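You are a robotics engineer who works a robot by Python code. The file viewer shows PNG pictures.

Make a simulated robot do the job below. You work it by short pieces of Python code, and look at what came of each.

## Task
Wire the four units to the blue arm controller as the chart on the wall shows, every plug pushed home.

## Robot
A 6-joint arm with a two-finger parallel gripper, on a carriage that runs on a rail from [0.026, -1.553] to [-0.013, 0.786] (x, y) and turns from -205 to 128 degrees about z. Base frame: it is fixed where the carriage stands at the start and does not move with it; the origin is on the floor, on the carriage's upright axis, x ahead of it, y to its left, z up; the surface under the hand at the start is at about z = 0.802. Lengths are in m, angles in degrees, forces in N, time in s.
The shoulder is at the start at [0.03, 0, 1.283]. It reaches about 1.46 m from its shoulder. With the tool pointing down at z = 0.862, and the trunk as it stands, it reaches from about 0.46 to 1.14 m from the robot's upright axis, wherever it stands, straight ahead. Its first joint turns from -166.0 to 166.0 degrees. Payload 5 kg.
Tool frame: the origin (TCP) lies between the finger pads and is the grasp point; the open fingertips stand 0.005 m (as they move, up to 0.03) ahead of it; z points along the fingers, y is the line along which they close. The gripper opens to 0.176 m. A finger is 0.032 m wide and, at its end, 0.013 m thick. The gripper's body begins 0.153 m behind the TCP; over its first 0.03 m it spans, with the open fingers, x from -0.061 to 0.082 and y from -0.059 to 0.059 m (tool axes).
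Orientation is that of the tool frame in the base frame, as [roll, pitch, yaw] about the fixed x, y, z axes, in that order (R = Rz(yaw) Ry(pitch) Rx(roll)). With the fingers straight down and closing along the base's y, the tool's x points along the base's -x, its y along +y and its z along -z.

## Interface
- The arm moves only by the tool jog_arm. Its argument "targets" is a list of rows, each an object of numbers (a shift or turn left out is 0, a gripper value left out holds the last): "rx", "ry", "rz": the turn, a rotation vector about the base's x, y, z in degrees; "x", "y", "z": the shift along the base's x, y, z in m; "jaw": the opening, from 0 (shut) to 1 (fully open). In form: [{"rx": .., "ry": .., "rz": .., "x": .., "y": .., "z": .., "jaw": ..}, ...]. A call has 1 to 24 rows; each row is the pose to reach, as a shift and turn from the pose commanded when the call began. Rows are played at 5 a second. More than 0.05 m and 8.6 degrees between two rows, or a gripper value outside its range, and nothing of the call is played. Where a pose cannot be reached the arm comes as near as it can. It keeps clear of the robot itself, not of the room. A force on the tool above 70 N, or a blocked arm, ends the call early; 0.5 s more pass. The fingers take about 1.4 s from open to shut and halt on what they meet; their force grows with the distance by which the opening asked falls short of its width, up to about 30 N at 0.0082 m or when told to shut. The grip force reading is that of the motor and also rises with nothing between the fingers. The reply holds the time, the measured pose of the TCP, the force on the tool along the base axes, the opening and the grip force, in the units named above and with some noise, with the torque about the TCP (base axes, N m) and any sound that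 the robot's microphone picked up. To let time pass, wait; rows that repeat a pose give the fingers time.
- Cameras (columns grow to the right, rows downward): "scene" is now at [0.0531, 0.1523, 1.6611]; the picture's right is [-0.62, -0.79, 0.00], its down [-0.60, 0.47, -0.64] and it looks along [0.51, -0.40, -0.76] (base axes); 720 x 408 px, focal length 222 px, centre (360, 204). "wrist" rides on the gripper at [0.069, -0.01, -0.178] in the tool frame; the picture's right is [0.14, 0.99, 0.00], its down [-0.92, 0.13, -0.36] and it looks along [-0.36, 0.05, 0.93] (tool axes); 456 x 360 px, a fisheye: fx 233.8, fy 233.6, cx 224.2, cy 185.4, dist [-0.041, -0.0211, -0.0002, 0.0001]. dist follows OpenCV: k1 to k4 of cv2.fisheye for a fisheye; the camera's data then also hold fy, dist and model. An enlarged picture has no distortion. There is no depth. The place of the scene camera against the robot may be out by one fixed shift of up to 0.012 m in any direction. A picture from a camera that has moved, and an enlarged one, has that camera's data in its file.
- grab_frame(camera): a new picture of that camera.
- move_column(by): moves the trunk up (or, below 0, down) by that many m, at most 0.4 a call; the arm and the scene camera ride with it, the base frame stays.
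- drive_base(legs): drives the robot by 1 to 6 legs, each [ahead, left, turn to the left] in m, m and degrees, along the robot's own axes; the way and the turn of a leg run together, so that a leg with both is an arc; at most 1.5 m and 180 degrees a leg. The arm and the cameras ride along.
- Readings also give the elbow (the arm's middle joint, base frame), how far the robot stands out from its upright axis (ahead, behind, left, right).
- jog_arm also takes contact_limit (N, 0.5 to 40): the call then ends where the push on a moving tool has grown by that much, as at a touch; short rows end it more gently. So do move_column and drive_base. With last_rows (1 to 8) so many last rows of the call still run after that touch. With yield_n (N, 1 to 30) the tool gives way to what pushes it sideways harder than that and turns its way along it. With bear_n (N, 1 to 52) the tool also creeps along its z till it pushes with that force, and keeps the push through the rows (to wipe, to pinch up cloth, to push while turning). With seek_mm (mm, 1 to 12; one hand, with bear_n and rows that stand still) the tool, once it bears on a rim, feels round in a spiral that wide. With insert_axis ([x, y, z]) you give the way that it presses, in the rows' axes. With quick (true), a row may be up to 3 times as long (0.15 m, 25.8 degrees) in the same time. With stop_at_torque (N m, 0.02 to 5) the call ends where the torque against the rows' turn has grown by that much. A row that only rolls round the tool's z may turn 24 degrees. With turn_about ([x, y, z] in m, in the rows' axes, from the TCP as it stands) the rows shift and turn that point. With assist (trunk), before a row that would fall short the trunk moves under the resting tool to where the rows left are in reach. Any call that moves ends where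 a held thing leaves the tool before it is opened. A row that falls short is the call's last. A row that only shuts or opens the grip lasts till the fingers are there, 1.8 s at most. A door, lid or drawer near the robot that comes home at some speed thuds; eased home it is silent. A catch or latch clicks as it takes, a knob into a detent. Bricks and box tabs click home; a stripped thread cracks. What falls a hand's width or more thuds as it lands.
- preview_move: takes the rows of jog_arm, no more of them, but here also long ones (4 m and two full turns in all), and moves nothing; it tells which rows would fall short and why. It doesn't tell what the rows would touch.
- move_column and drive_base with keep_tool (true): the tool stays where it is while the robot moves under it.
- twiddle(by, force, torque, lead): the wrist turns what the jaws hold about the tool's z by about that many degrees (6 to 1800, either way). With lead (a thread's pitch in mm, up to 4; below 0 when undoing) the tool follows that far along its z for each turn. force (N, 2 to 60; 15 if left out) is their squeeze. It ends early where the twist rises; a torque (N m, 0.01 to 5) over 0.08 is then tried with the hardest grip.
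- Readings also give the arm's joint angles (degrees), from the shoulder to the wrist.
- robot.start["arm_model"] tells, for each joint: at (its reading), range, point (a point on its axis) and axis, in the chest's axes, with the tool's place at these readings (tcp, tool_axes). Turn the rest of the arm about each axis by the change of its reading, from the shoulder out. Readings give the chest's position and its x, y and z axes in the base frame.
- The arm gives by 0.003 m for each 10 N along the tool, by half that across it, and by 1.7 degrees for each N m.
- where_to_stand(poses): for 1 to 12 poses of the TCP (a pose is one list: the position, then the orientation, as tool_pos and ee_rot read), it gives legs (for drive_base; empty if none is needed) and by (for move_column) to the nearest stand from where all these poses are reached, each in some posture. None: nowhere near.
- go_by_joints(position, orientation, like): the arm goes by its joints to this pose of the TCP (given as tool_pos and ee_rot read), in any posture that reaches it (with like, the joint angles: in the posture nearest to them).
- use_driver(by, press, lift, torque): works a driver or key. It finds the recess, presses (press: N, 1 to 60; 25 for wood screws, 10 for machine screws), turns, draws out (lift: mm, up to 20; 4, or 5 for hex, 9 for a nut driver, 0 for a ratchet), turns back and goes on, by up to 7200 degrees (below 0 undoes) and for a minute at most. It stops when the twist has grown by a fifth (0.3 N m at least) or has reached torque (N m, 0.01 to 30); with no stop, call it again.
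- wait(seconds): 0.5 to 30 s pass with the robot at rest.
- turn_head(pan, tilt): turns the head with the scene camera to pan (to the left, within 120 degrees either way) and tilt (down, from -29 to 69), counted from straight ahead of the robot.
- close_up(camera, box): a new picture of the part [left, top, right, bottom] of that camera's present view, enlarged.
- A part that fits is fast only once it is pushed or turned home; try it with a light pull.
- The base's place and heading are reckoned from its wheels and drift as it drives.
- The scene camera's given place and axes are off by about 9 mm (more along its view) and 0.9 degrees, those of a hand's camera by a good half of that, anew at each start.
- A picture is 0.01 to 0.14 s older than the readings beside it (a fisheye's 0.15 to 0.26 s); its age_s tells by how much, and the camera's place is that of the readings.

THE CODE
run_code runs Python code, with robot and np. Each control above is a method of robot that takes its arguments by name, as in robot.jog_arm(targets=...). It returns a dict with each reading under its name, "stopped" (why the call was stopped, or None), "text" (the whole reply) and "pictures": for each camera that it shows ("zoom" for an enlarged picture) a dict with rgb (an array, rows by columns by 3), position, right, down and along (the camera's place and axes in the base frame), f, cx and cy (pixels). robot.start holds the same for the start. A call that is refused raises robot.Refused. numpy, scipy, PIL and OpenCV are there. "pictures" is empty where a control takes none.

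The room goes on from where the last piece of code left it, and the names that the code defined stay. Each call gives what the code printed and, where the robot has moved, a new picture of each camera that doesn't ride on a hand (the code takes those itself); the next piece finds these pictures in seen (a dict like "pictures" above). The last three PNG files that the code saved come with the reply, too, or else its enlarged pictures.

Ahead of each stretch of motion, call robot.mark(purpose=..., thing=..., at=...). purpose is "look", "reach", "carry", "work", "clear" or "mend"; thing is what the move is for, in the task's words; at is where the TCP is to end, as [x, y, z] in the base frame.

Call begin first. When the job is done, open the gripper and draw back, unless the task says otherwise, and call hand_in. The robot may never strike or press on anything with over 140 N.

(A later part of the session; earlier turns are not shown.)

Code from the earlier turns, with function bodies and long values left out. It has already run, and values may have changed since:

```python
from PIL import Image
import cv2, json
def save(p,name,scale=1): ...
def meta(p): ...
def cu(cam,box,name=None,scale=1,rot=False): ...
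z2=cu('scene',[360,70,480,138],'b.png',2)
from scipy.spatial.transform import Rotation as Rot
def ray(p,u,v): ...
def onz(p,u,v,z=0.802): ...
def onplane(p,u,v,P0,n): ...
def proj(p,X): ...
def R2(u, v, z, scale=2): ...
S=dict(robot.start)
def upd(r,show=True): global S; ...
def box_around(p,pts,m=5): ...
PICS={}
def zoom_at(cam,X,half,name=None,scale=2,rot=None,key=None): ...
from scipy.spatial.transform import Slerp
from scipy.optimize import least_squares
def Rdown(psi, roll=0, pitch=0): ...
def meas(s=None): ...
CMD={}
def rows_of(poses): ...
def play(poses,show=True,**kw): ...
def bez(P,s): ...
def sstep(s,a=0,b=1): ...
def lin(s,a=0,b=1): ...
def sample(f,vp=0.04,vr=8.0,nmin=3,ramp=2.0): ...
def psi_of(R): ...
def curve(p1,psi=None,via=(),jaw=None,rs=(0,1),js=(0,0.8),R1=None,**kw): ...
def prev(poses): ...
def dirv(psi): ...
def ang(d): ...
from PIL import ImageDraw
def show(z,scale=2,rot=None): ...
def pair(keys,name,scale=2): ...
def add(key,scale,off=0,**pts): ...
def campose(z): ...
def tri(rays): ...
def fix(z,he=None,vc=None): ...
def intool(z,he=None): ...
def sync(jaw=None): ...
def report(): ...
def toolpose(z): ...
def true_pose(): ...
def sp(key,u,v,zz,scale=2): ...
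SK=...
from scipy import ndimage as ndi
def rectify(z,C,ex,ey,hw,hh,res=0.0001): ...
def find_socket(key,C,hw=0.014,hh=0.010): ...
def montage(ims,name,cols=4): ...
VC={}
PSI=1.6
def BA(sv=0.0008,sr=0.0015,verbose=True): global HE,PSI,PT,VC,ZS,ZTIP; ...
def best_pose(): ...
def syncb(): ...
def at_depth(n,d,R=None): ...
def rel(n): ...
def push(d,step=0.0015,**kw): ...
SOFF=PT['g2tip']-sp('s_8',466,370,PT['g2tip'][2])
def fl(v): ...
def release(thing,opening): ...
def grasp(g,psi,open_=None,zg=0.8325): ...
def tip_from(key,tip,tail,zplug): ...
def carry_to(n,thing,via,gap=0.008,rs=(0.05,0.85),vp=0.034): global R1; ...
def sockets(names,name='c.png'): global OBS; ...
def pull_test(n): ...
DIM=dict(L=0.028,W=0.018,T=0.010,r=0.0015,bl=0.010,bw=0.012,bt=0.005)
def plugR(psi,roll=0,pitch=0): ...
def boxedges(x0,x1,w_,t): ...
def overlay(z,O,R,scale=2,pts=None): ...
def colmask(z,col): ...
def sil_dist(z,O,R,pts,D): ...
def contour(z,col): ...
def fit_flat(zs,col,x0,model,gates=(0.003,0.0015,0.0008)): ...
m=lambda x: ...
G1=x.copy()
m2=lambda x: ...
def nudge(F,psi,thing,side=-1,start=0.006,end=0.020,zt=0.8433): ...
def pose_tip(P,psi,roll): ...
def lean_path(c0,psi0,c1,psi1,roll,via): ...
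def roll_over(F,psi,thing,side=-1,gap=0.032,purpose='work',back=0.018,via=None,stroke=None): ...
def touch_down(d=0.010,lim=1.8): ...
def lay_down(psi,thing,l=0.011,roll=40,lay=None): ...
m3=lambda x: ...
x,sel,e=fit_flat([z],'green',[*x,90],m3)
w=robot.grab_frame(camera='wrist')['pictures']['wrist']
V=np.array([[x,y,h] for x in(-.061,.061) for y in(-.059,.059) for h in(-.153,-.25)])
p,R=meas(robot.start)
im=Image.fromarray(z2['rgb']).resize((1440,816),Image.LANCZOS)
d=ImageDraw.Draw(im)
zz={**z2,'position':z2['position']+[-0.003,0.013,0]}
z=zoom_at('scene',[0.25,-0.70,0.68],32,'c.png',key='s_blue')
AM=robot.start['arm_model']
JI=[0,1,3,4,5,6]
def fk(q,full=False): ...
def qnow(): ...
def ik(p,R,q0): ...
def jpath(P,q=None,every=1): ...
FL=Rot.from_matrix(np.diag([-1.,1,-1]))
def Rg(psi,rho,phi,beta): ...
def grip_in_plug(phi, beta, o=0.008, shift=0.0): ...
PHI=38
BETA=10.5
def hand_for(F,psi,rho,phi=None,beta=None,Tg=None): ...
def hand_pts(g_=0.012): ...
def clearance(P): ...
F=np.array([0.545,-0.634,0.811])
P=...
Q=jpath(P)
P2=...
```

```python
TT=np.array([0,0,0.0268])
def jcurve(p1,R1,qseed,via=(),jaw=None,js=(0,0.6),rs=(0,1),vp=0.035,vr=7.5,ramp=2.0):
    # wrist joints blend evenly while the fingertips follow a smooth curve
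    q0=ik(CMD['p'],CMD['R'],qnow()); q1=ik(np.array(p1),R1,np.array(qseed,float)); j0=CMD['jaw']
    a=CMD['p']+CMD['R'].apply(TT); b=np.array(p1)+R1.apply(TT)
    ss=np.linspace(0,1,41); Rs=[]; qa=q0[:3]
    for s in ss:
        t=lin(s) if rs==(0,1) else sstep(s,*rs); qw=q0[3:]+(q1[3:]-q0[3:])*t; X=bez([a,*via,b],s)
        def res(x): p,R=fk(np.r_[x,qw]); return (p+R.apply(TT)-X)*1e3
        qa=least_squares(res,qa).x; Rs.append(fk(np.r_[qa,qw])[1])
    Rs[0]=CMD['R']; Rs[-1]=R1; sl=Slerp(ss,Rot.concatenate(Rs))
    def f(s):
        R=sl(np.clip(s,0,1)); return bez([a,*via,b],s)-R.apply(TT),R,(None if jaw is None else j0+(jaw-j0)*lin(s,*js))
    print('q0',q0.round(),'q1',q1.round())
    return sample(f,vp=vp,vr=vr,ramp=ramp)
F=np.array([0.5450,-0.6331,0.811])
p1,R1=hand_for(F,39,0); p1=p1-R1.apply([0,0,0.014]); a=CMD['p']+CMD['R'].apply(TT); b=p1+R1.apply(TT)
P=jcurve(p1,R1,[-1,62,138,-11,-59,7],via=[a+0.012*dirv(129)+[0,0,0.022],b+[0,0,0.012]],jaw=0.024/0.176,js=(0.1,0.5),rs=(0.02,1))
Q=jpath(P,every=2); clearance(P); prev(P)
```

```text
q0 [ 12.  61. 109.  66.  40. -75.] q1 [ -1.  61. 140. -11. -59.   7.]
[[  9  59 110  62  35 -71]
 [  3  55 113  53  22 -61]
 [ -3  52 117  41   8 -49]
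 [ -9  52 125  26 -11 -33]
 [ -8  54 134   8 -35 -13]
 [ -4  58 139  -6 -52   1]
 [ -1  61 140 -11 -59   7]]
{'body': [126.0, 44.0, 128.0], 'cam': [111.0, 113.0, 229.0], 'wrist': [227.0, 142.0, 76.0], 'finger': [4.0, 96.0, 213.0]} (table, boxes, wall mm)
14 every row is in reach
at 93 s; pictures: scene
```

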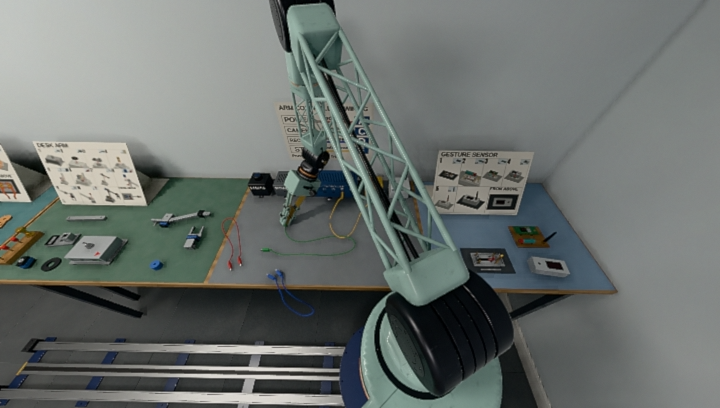

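```python
robot.mark(purpose='mend',thing='green lead plug, new grip at its rear corner',at=fl(hand_for(F,39,0)[0]))
r=play(P); report()
z=zoom_at('wrist',F-0.014*dirv(39),44,'a.png',key='g_12')
sockets(['CAM','POW','A','B','C','D','F'],'d.png'); BA(verbose=False); syncb()
z=zoom_at('scene',F-0.014*dirv(39),14,'b.png',key='s_g13')
```

```text
{'stopped': None, 't': 96.2, 'tool_pos': [0.5135, -0.6683, 0.8484], 'ee_rot': [169.6, 38.0, -141.0], 'contact_force': [0.0, 0.2, 1.0], 'ft_torque': [-0.02, -0.03, -0.04], 'opening': 0.0235, 'finger_force': 0.1}
['joint angles: [-1.1, 60.5, 0.0, 140.1, -10.8, -59.3, 7.0]', "joints allow a turn about the tool's z of: [160.0, -180.0]"] err [-0.0005 -0.0012  0.0002] [-0.0612 -0.0496 -0.0616]
true [ 0.5133 -0.6676  0.8482] psi 38.97 err mm [-0.709  -0.5948 -0.0491] deg [-0.0504 -0.0478 -0.081 ]
HE mm [-4.1418 -3.4323  3.9748] deg [-0.2243 -0.2472 -0.0116] sd [0.4379 0.3035 1.1637] [0.0577 0.0739 0.0883] 
ztip 0.0287 dz -0.0001 line [0.7154 0.0204 0.8411] psi 1.17 sd [0.0005 0.0016 0.0012] cost 53.5 103
79.6 [-0.1367  0.5898 -0.593 ] [0.0356 0.03   0.0139]
at 96 s; pictures: scene, a.png, b.png
```

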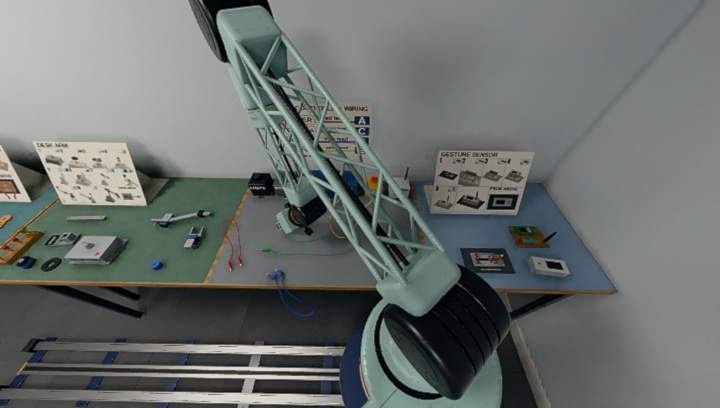

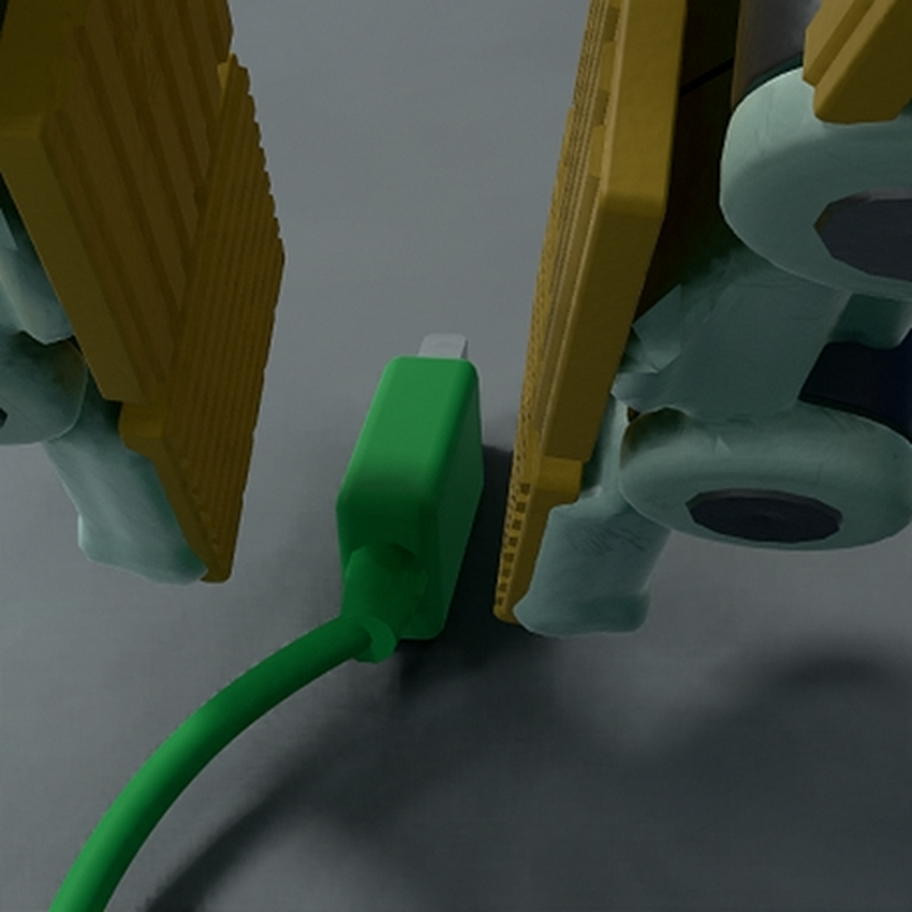

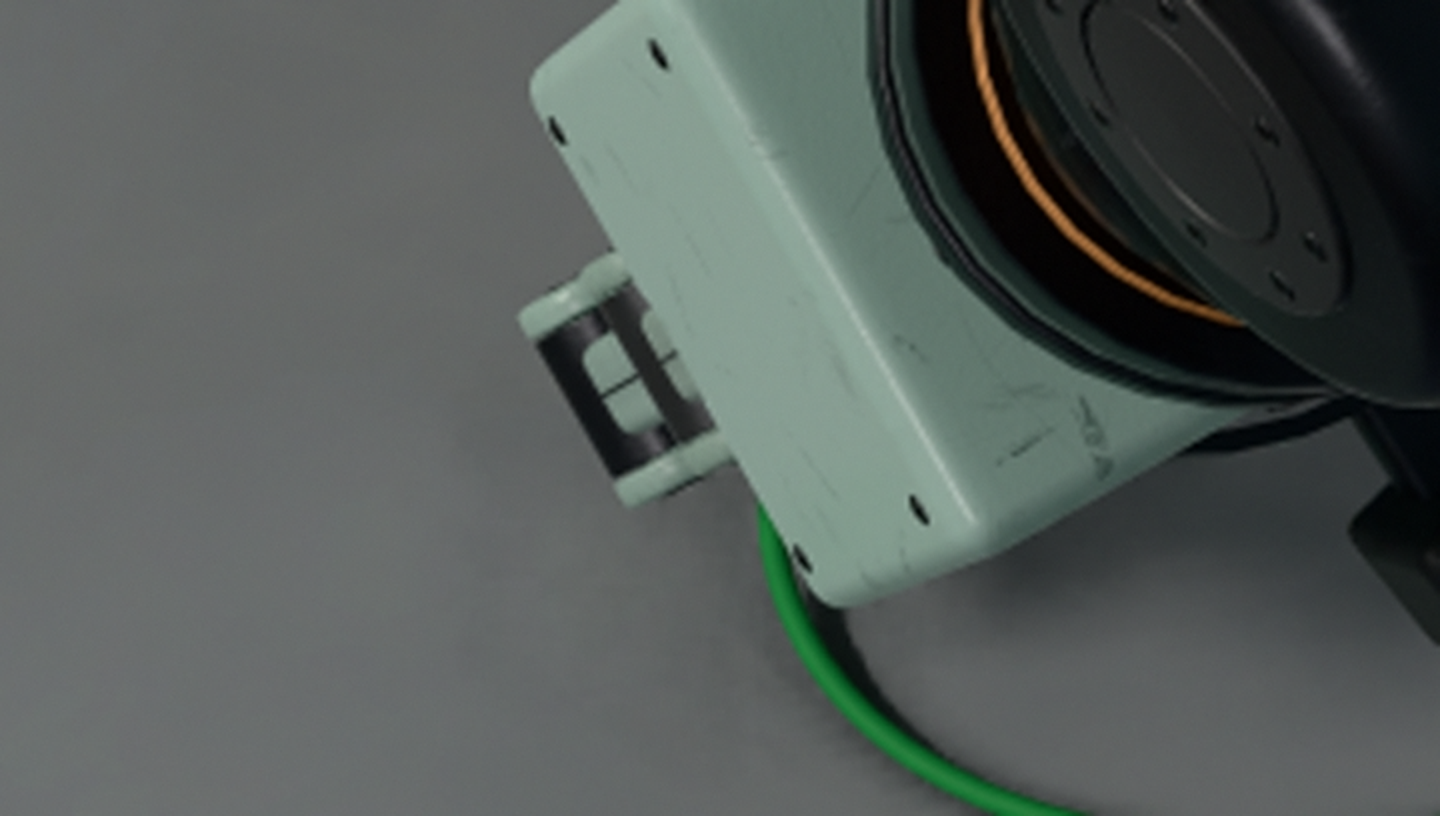

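```python
ZC=0.8110
m2=lambda x:(np.r_[x[:2],ZC],plugR(x[2],90),DIM)
m6=lambda x:(x[:3],plugR(x[3],x[4],x[5]),DIM)
z=fix(PICS['g_12']); x,sel,e=fit_flat([z],'green',[F[0],F[1],39],m2,gates=(0.005,0.003,0.0015,0.0008)); print(x,e)
print(fit_flat([z],'green',[x[0],x[1],ZC,x[2],90,0],m6,gates=(0.0015,0.0008))[::2])
overlay(z,*m2(x)[:2],pts=sel[0]).save('b.png')
F=np.r_[x[:2],ZC]; psi=x[2]; PHI=40
Tg=grip_in_plug(PHI,BETA,0.008,0.0015); print(Tg)
p1,R1=hand_for(F,psi,0,Tg=Tg[0])
P=curve(p1,R1=R1,jaw=0.017/0.176,js=(0.2,1),vp=0.008); clearance(P)
r=play(P,contact_limit=5); report()
z=zoom_at('wrist',F-0.014*dirv(39),36,'a.png',key='g_13')
z=fix(z); x,sel,e=fit_flat([z],'green',[F[0],F[1],psi],m2); print(x,e)
def overlap(F,psi,sg=1):
    p,R=true_pose(); K=np.array(F)+Rot.from_euler('z',psi,degrees=True).apply([-0.028,-0.005*sg,0.0088]); k=R.inv().apply(K-p); print('rear top corner in tool',k,'overlap mm',round((0.0268-k[2])*1e3,1)); return k
overlap(np.r_[x[:2],ZC],x[2])
```

```text
[ 0.5426 -0.6351 41.8771] 0.11368048265931671
(array([ 0.5451, -0.6318,  0.8084, 41.754 , 88.4104,  0.8609]), np.float64(0.11446424581196615))
(array([-0.0368, -0.0043,  0.0267]), np.float64(0.011290433279576725), array([-0.0069, -0.005 ,  0.016 ]), array([-0.0314, -0.005 , -0.0045]))
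{'body': [111.0, 179.0, 296.0], 'cam': [95.0, 263.0, 379.0], 'wrist': [208.0, 233.0, 348.0], 'finger': [2.0, 160.0, 279.0]} (table, boxes, wall mm)
{'stopped': None, 't': 97.4, 'tool_pos': [0.5197, -0.6633, 0.8386], 'ee_rot': [169.3, 40.0, -138.6], 'contact_force': [0.3, -0.6, -0.1], 'ft_torque': [-0.02, 0.0, 0.05], 'opening': 0.0188, 'finger_force': 0.1}
['joint angles: [0.2, 62.5, 0.0, 139.1, -13.5, -62.0, 4.9]', "joints allow a turn about the tool's z of: [160.0, -170.0]"] err [ 0.0016 -0.0004  0.0009] [ 0.1145  0.1018 -0.3485]
true [ 0.5197 -0.6624  0.8381] psi 41.39 err mm [1.6517 0.4665 0.3839] deg [ 0.1245  0.0472 -0.3839]
[ 0.5431 -0.6357 42.9628] 0.18291688794926814
rear top corner in tool [ 0.0061 -0.0047  0.0182] overlap mm 8.6
at 97 s; pictures: scene, b.png, a.png
```

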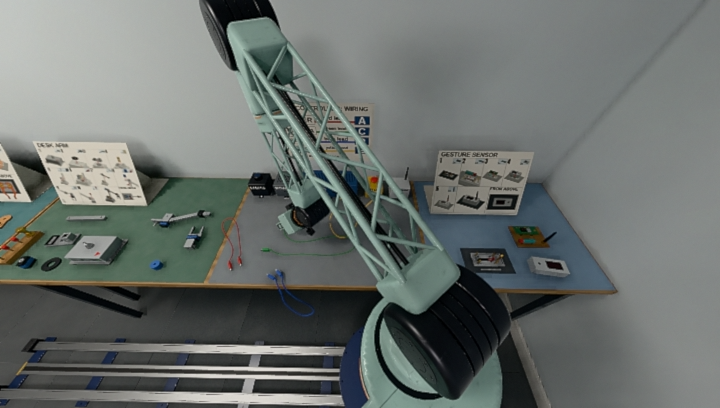

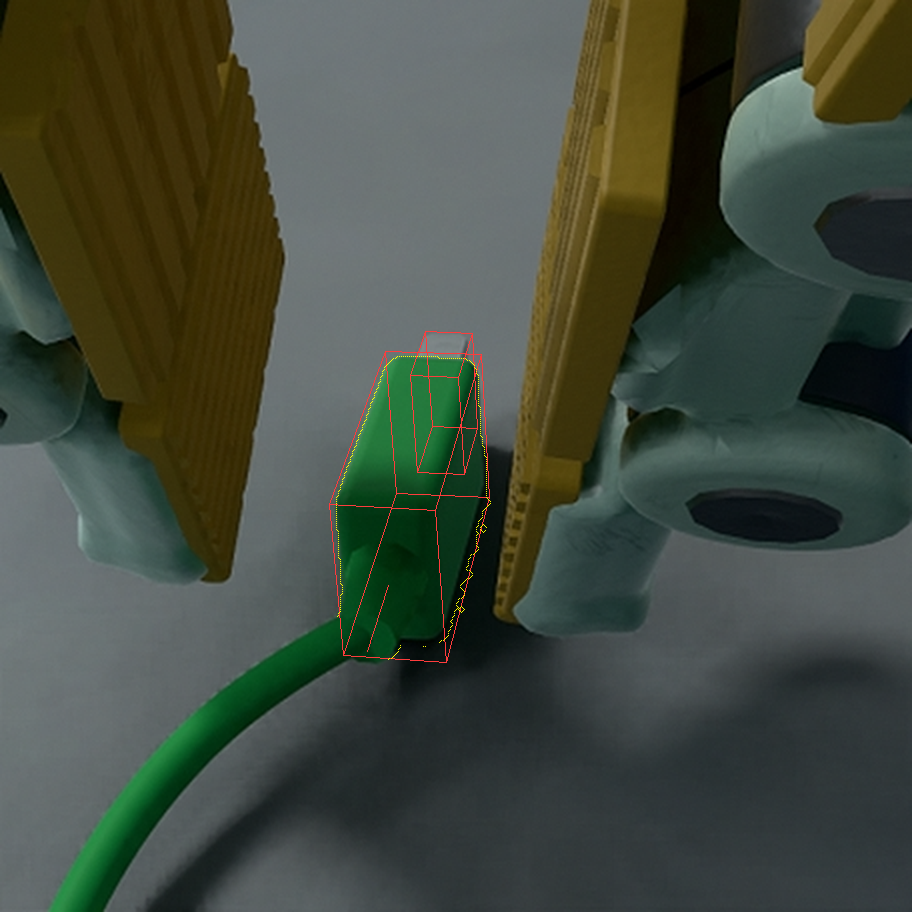

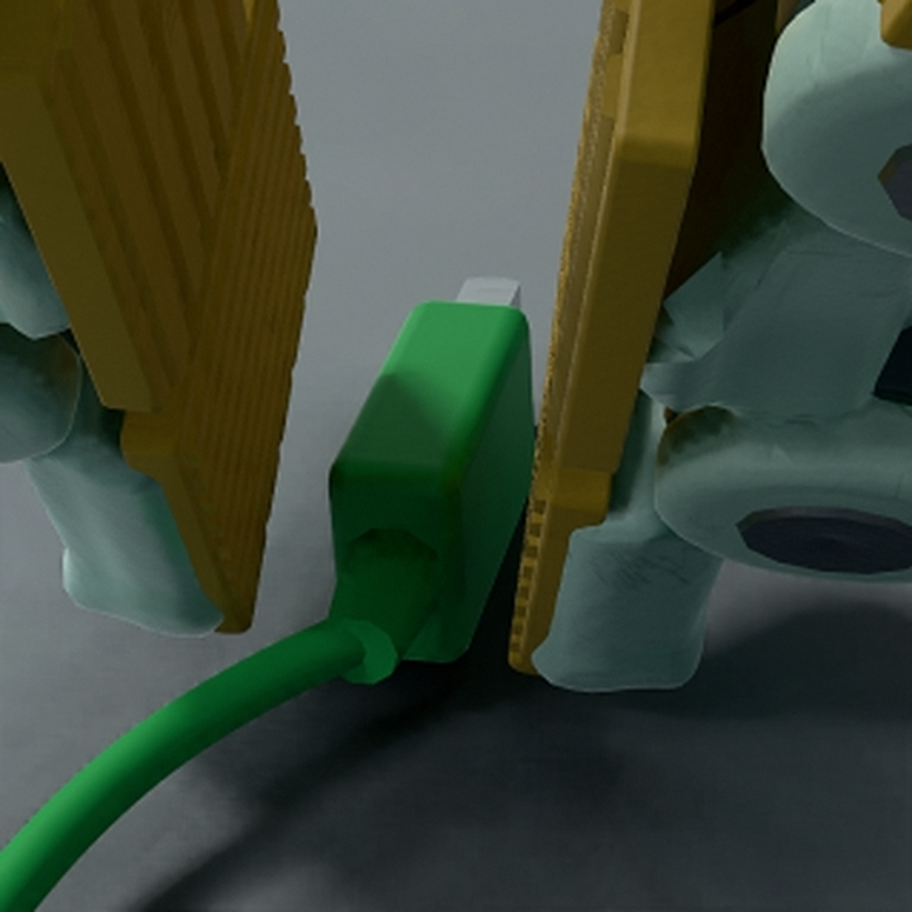

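```python
r=play([(CMD['p'],CMD['R'],0.0068/0.176)]); report()
z=zoom_at('wrist',F-0.014*dirv(39),36,'a.png',key='g_14')
c=PICS['g_13']['rgb'][::-1,::-1]
print(c[310,225:260:2]); print(c[322:345:2,220])
```

```text
{'stopped': None, 't': 98.1, 'tool_pos': [0.5194, -0.6633, 0.8387], 'ee_rot': [169.4, 40.1, -138.2], 'contact_force': [0.6, -0.5, -0.3], 'ft_torque': [0.0, 0.01, 0.01], 'opening': 0.0109, 'finger_force': 17.1}
['mean force: [0.31, -0.12, 0.12]', 'joint angles: [0.3, 62.5, 0.0, 139.0, -13.8, -61.9, 4.7]', "joints allow a turn about the tool's z of: [160.0, -170.0]"] err [ 0.0013 -0.0004  0.001 ] [ 0.1237 -0.0234 -0.0127]
true [ 0.5192 -0.6623  0.838 ] psi 41.84 err mm [1.1741 0.5677 0.2319] deg [ 0.1285 -0.0043  0.0363]
[[ 2 35 12]
 [ 0 35 11]
 [ 0 35 11]
 [ 2 38 13]
 [ 0 35 11]
 [ 4 36 14]
 [ 6 37 18]
 [ 4 22 13]
 [ 0  7  5]
 [ 1  6  5]
 [ 3  8  5]
 [ 2  8  4]
 [ 2  8  5]
 [ 1  7  3]
 [ 3  8  5]
 [14 15  0]
 [80 71 27]
 [81 69 14]]
[[ 0 36 11]
 [ 0 38 11]
 [ 0 41 14]
 [ 1 42 16]
 [13 43 25]
 [ 0  3  0]
 [ 2  4  3]
 [ 1  3  2]
 [ 1  3  2]
 [ 2  4  2]
 [ 2  5  3]
 [ 1  4  2]]
at 98 s; pictures: scene, a.png
```

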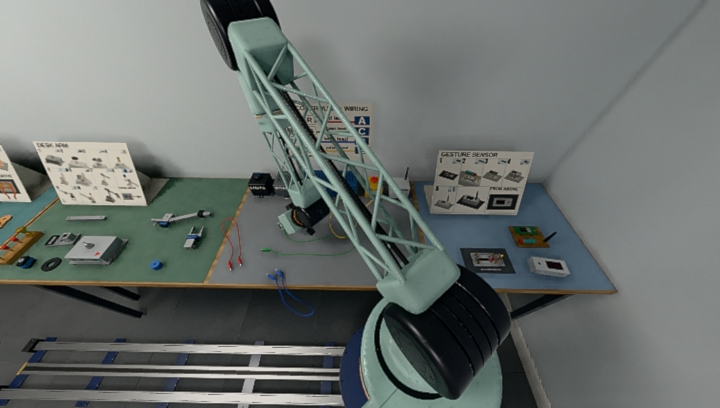

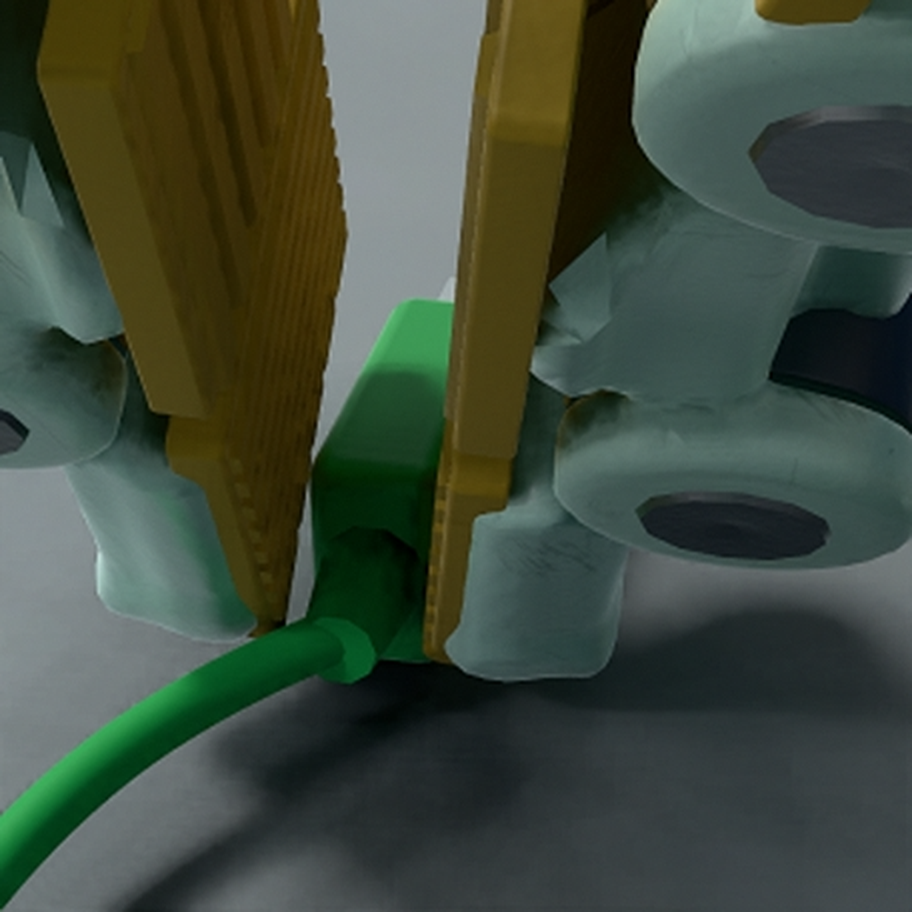

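```python
def colmask(z,col):
    c=z['rgb'].astype(np.float32); c=cv2.GaussianBlur(c,(0,0),0.6); r,g,b=c[...,0],c[...,1],c[...,2]
    if col=='green': k=g-np.maximum(r,b); return (k/(g+8)>0.2)&(k>11)&(k>0.45*ndi.maximum_filter(k,5))
    if col=='blue': k=b-np.maximum(r,g); return (k/(b+8)>0.25)&(k>12)&(k>0.45*ndi.maximum_filter(k,5))
z=fix(PICS['g_13']); x,sel,e=fit_flat([z],'green',[F[0],F[1],psi],m2); print(x,e)
x6,_,e=fit_flat([z],'green',[x[0],x[1],ZC,x[2],90,0],m6,gates=(0.0015,0.0008)); print(x6,e)
def to_tool(key,O,psi):
    p,R=toolpose(PICS[key]); vc=VC.get(PICS[key]['S']['t'],np.zeros(6)); p=p+vc[:3]; R=Rot.from_rotvec(vc[3:])*R
    return R.inv().apply(O-p),R.inv()*Rot.from_euler('z',psi,degrees=True)
HO,HR=to_tool('g_13',np.r_[x[:2],ZC],x[2])   # upright plug frame in tool
RX90=Rot.from_euler('x',90,degrees=True)
def inhand_fit(key,col,free=True):
    z=intool(PICS[key]); K=HO+HR.apply([-0.024,0,0.005])
    def m(x):
        Q=Rot.from_rotvec([x[1],0,0],degrees=True) if free else Rot.identity()
        return K+Q.apply(HO-K)+[0,x[0],0],Q*HR*RX90,DIM
    x,sel,e=fit_flat([z],col,[0.0005,0] if free else [0.0005],m,gates=(0.002,0.001,0.0005))
    print('in-hand',x,e); return m(x),overlay(z,*m(x)[:2],pts=sel[0])
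(O_,R_,_),im=inhand_fit('g_14','green'); im.save('b.png')
HO,HR=O_,R_*RX90.inv(); print(HO,(HR.inv()*FL).as_euler('ZYX',degrees=True))
def hand_at(Fw,psi,rho):
    R=Rot.from_euler('ZX',[psi,rho],degrees=True)*HR.inv(); return np.array(Fw)-R.apply(HO),R
def plug_now():
    p,R=best_pose(); return p+R.apply(HO),R*HR
def flat_path(n,rho,via,gap=0.022,dz=0.002,rs=(0.08,0.92),vp=0.03,vr=7.0):
    F0=CMD['p']+CMD['R'].apply(HO); R0=CMD['R']*HR; psi0=ang(R0.apply([1,0,0])); F1=SK[n]-(0.009+gap)*dirv(PSI)+[0,0,dz]
    dR=(Rot.from_euler('z',-psi0,degrees=True)*R0).as_rotvec()
    def f(s):
        t=sstep(s,*rs); R=Rot.from_euler('ZX',[psi0+(PSI-psi0)*t,rho*t],degrees=True)*Rot.from_rotvec(dR*(1-t))*HR.inv()
        return bez([F0,*via,F1],s)-R.apply(HO),R,None
    return sample(f,vp=vp,vr=vr,ramp=3.0)
P=flat_path('C',-90,[F+[0,0,0.08],SK['C']+[-0.12,0.03,0.05],SK['C']+[-0.07,0,0.02]])
Q=jpath(P,every=2); clearance(P[1:]); prev(P)
```

```text
[ 0.5441 -0.6344 42.7972] 0.17830524527309016
[ 0.5501 -0.6263  0.8057 40.7422 90.0349 -1.2768] 0.05610566394689321
in-hand [-0.0005  2.3177] 0.11014460447313806
[-0.0108 -0.0046  0.0445] [ -1.4085 -40.0474  12.9802]
[[  0  62 139 -14 -62   5]
 [  1  58 142 -12 -60   3]
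 [ -5  56 144   8 -58  -6]
 [-12  55 142  29 -55 -16]
 [-17  57 137  51 -53 -31]
 [-20  60 130  72 -55 -48]
 [-21  64 122  89 -60 -65]
 [-21  70 112 101 -69 -79]
 [-18  76 102 107 -78 -91]
 [-17  77 100 106 -79 -92]]
{'body': [19.0, 118.0, 237.0], 'cam': [69.0, 211.0, 328.0], 'wrist': [38.0, 197.0, 318.0], 'finger': [14.0, 36.0, 151.0]} (table, boxes, wall mm)
19 every row is in reach
at 98 s; pictures: scene, b.png
```

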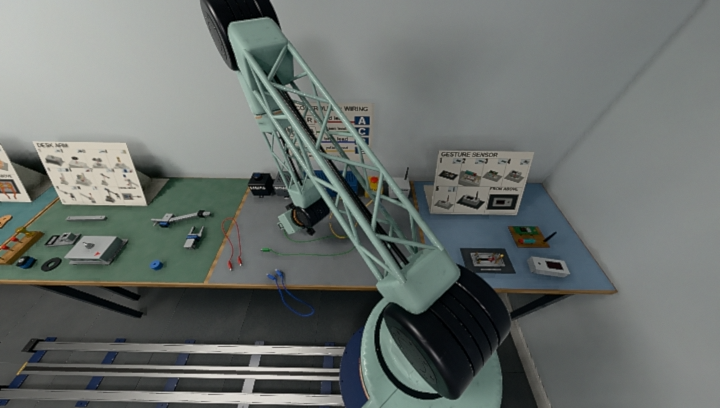

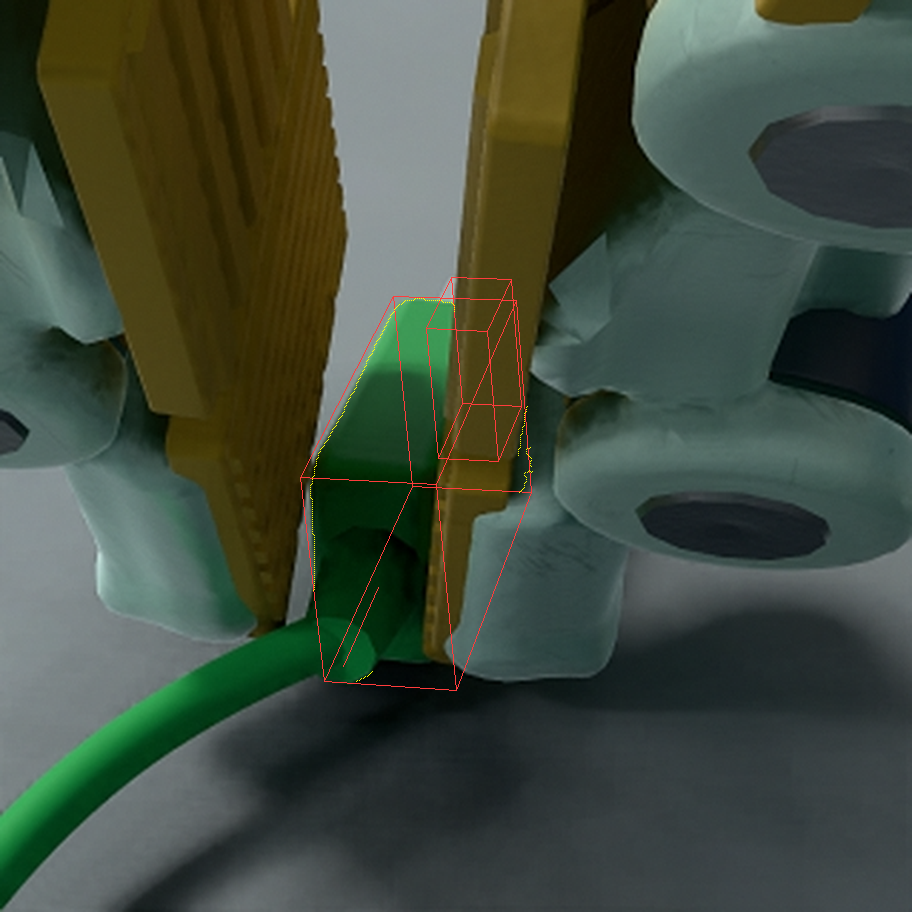

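```python
KS={'g_1':[0.398,-0.5913,93.9],'g1_chk':[0.3994,-0.5916,94],'g_2':[0.4378,-0.5884,94],'g_5':[0.4487,-0.5881,93],'g_12':[0.5435,-0.6345,41.5],'g_13':[0.5441,-0.6344,41.5]}
zs=[fix(PICS[k]) for k in KS]; C=[contour(z,'green') for z in zs]
x=np.r_[0.0275,0.017,0.010,0.0015,np.ravel(list(KS.values()))]
def mm(x,i):
    D={**DIM,'L':x[0],'W':x[1],'T':x[2],'r':x[3]}; y=x[4+3*i:7+3*i]; return np.r_[y[:2],0.802+x[1]/2],plugR(y[2],90),D
for gate in (0.002,0.001,0.0005):
    sel=[c[np.abs(sil_dist(z,*mm(x,i)[:2],c,mm(x,i)[2]))<gate] for i,(z,c) in enumerate(zip(zs,C))]
    s_=least_squares(lambda x:np.concatenate([sil_dist(z,*mm(x,i)[:2],c,mm(x,i)[2]) for i,(z,c) in enumerate(zip(zs,sel))])*1e3,x,loss='cauchy',f_scale=gate*200,x_scale='jac'); x=s_.x
print(x[:4]*1e3,x[4:].reshape(-1,3),np.median(np.abs(s_.fun)))
DIM.update(mm(x,0)[2]); ZC=0.802+DIM['W']/2
overlay(zs[-1],*mm(x,5)[:2],pts=sel[-1]).save('a.png'); overlay(zs[1],*mm(x,1)[:2],pts=sel[1]).save('c.png')
y=x[-3:]; print(fit_flat([zs[-1]],'green',[y[0],y[1],ZC,y[2],90,0],m6,gates=(0.001,0.0005))[::2])
HO,HR=to_tool('g_13',np.r_[y[:2],ZC],y[2])
inhand_fit('g_14','green')
(O_,R_,_),im=inhand_fit('g_14','green',False); im.save('b.png')
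HO,HR=O_,R_*RX90.inv(); print(HO,(HR.inv()*FL).as_euler('ZYX',degrees=True))
```

```text
[27.9088 17.0814  9.8327  1.8132] [[ 0.3975 -0.5906 93.4526]
 [ 0.3983 -0.59   93.5198]
 [ 0.4378 -0.5879 93.8148]
 [ 0.4486 -0.5875 92.7965]
 [ 0.5434 -0.6339 41.6621]
 [ 0.5452 -0.6332 41.6555]] 0.05847631510962612
(array([ 0.5466, -0.6313,  0.8093, 41.3429, 89.569 , -0.0226]), np.float64(0.04704118298480488))
in-hand [-0.0004  1.3142] 0.11207378762564252
in-hand [-0.0005] 0.11213252301443583
[-0.0117 -0.004   0.046 ] [ -0.2668 -40.0474  10.6625]
at 98 s; pictures: a.png, c.png, b.png
```

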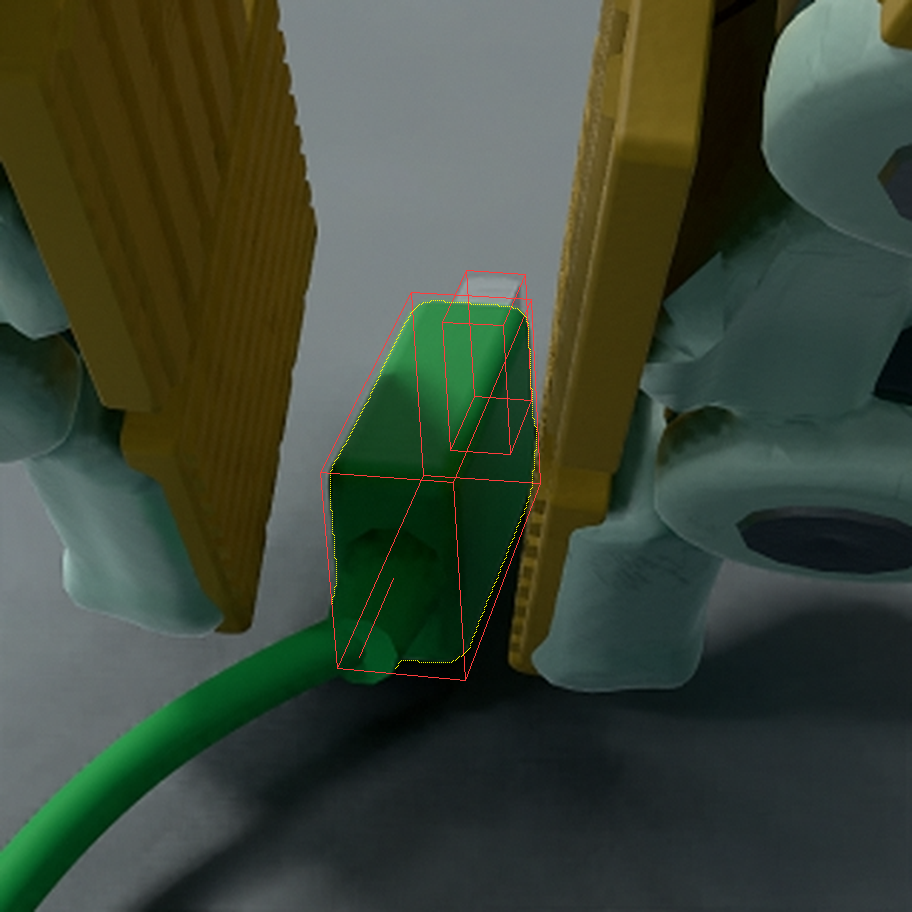

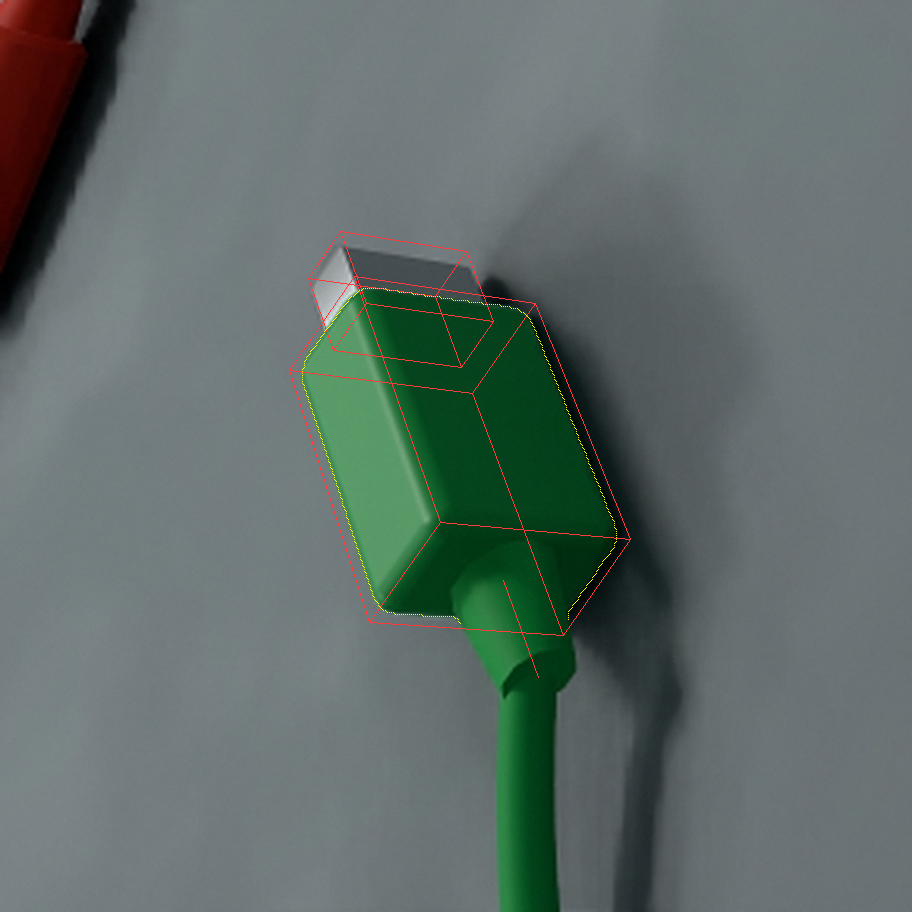

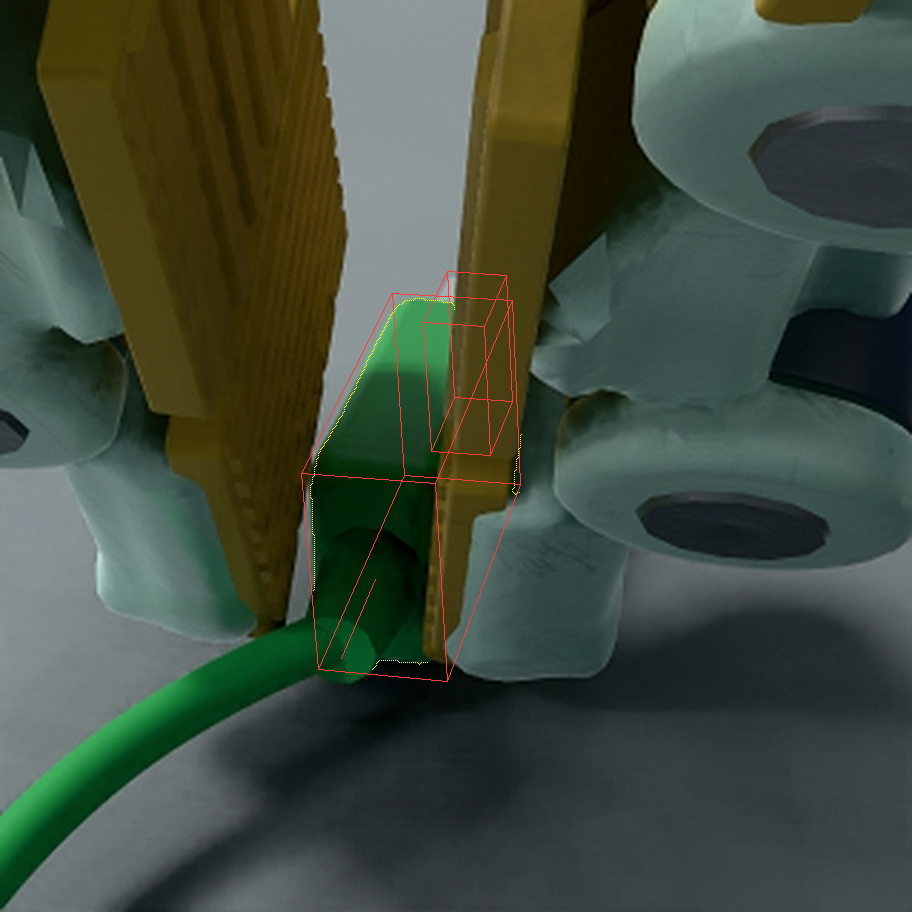

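```python
P=flat_path('C',-90,[F+[0.005,0,0.07],SK['C']+[-0.11,0.03,0.05],SK['C']+[-0.07,0,0.02]],dz=0.004)
clearance(P[1:]); prev(P)
robot.mark(purpose='carry',thing='green lead plug to port C',at=fl(P[-1][0]))
r=play(P); report()
w=robot.grab_frame(camera='wrist')['pictures']['wrist']; save(w,'w.png',2)
Fw,Rw=plug_now()
z=zoom_at('wrist',Fw+0.005*dirv(0),44,'a.png',key='g_15')
z=zoom_at('scene',Fw,16,'b.png',key='s_g15')
```

```text
{'body': [16.0, 120.0, 238.0], 'cam': [67.0, 213.0, 330.0], 'wrist': [31.0, 199.0, 320.0], 'finger': [15.0, 37.0, 153.0]} (table, boxes, wall mm)
19 every row is in reach
{'stopped': None, 't': 102.3, 'tool_pos': [0.6456, -0.7927, 0.8501], 'ee_rot': [-100.4, 0.4, -138.9], 'contact_force': [-0.4, 0.6, -0.4], 'ft_torque': [-0.01, -0.02, -0.01], 'opening': 0.0104, 'finger_force': 16.0}
['joint angles: [-17.5, 77.7, 0.0, 99.5, 106.5, -80.4, -92.5]', "joints allow a turn about the tool's z of: [260.0, -80.0]"] err [ 0.001  -0.0001  0.0006] [ 0.0605 -0.2072 -0.1199]
true [ 0.6456 -0.7924  0.8497] psi 41.2 err mm [0.9523 0.1625 0.2313] deg [ 0.072  -0.163  -0.0206]
at 102 s; pictures: scene, w.png, a.png, b.png
```

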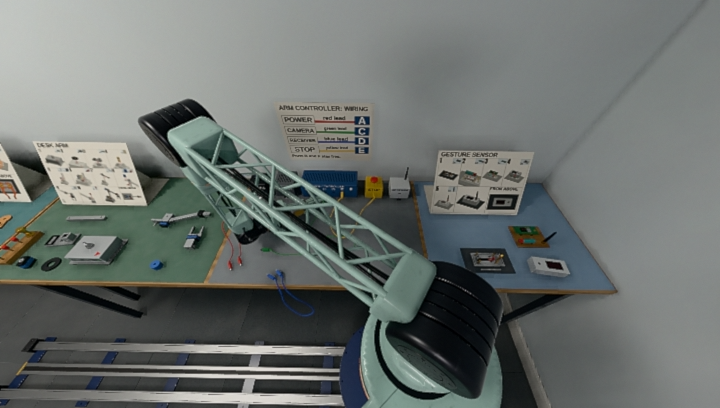

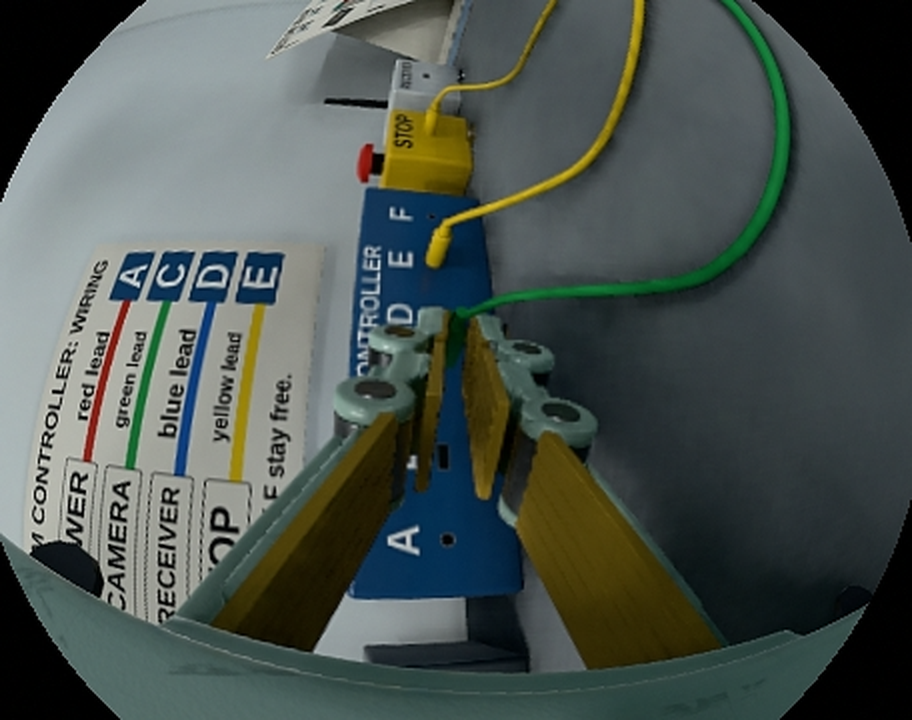

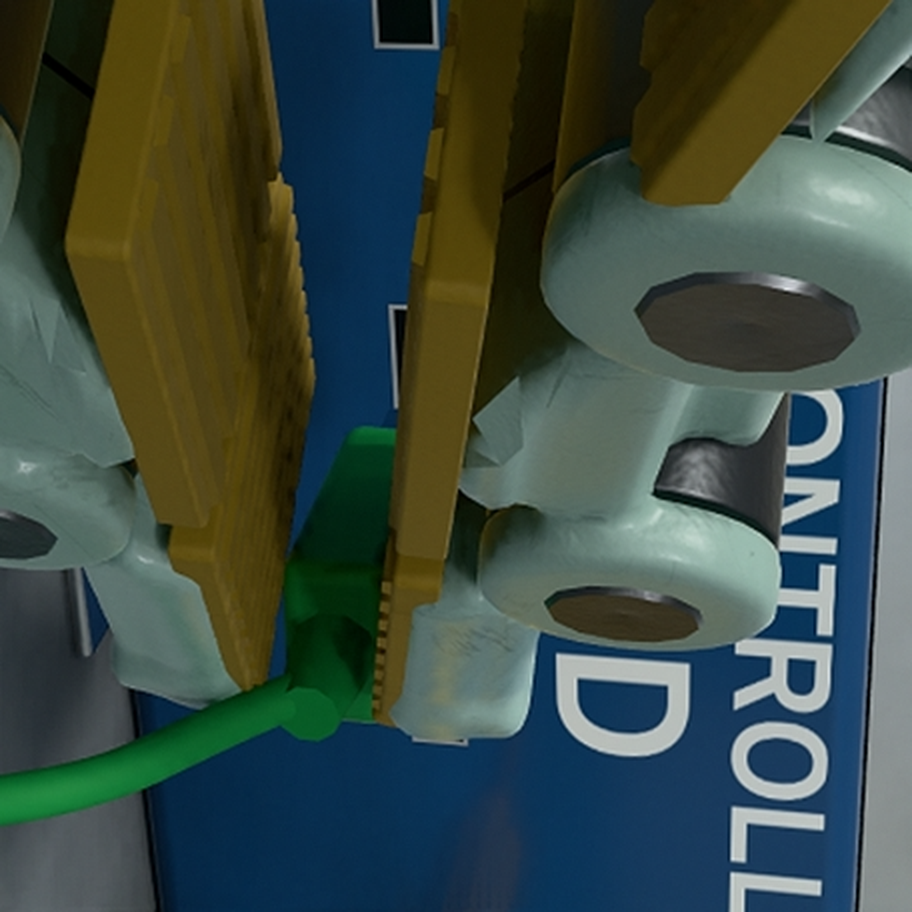

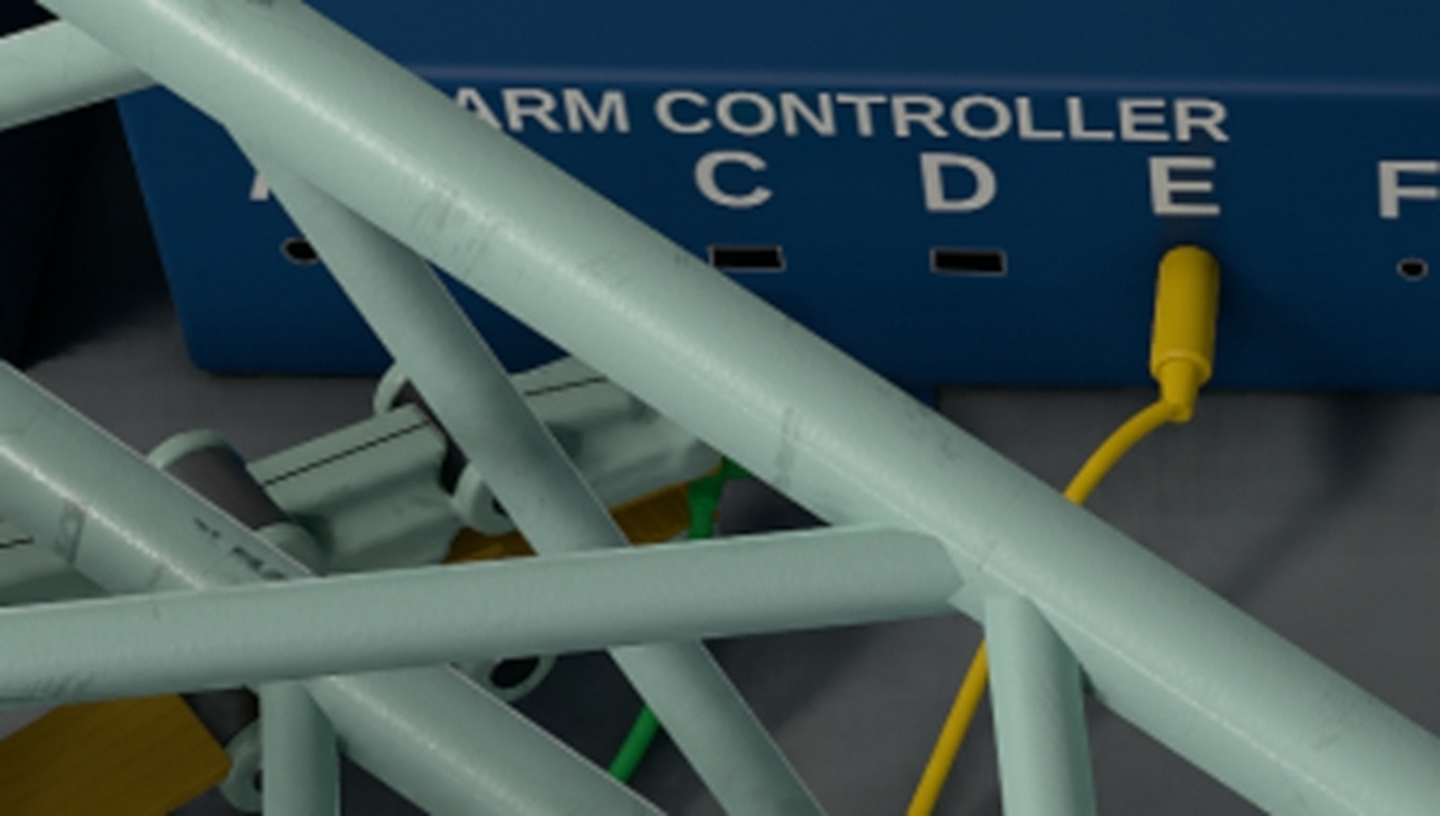

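```python
sockets(['A','B','F','REC'],'c.png'); BA(verbose=False)
HO0,HR0=HO.copy(),HR
z=zoom_at('wrist',Fw-0.012*dirv(0),28,None,key='g_16')
def inhand_fit2(key,col,x0=(0,0,0,0)):
    z=intool(PICS[key]); K=HO+HR.apply([-0.024,0,0.005])
    def m(x):
        Q=Rot.from_rotvec([x[1],x[3],0],degrees=True)
        return K+Q.apply(HO-K)+[x[2]*1e-3,x[0]*1e-3,0],Q*HR*RX90,DIM
    c=contour(z,col); x=np.array(x0,float)
    # leave out outline points that border a yellow pad in front of the plug
    rgb=cv2.GaussianBlur(z['rgb'].astype(np.float32),(0,0),0.6); g_=PICS[key]['S']['opening']/2
    occ=np.zeros(rgb.shape[:2],np.uint8)
    V=np.array([proj(z,[xx,yy,zz]) for xx in(-.0165,.0165) for yy in(-g_+0.0006,-g_-0.03) for zz in(-0.045,0.029)])
    cv2.fillConvexPoly(occ,cv2.convexHull(V.astype(np.int32)),1)
    c=c[occ[c[:,1].astype(int),c[:,0].astype(int)]==0]
    for gate in (0.0015,0.0008,0.0004):
        O,R,D=m(x); t=proj(z,O+R.apply([-0.037,0,0])); sel=c[(np.abs(sil_dist(z,O,R,c,D))<gate)&(np.linalg.norm(c-t,axis=1)>z['f']*0.0042/0.2)]
        s=least_squares(lambda x:np.r_[sil_dist(z,*m(x)[:2],sel,DIM)*1e3,x[3]*0.3],x,loss='soft_l1',f_scale=gate*250); x=s.x
    print('in-hand dy mm, tilt deg, dx mm, pivot deg',x,np.median(np.abs(s.fun)))
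    O,R,D=m(x); return O,R*RX90.inv(),overlay(z,O,R,pts=sel)
_,_,im=inhand_fit2('g_14','green'); im.save('b.png')
O_,R_,im=inhand_fit2('g_16','green'); im.save('a.png')
```

```text
HE mm [-4.1418 -3.4323  3.9748] deg [-0.2243 -0.2472 -0.0116] sd [0.4379 0.3035 1.1637] [0.0577 0.0739 0.0883] 
ztip 0.0287 dz -0.0001 line [0.7154 0.0204 0.8411] psi 1.17 sd [0.0005 0.0016 0.0012] cost 53.5 103
79.6 [-0.1367  0.5898 -0.593 ] [0.0356 0.03   0.0139]
in-hand dy mm, tilt deg, dx mm, pivot deg [ 0.0748  0.9907 -0.1112  0.1087] 0.05268527622065172
in-hand dy mm, tilt deg, dx mm, pivot deg [ 0.0474 -0.7576  0.054  -1.0079] 0.05001742255668319
at 102 s; pictures: b.png, a.png
```

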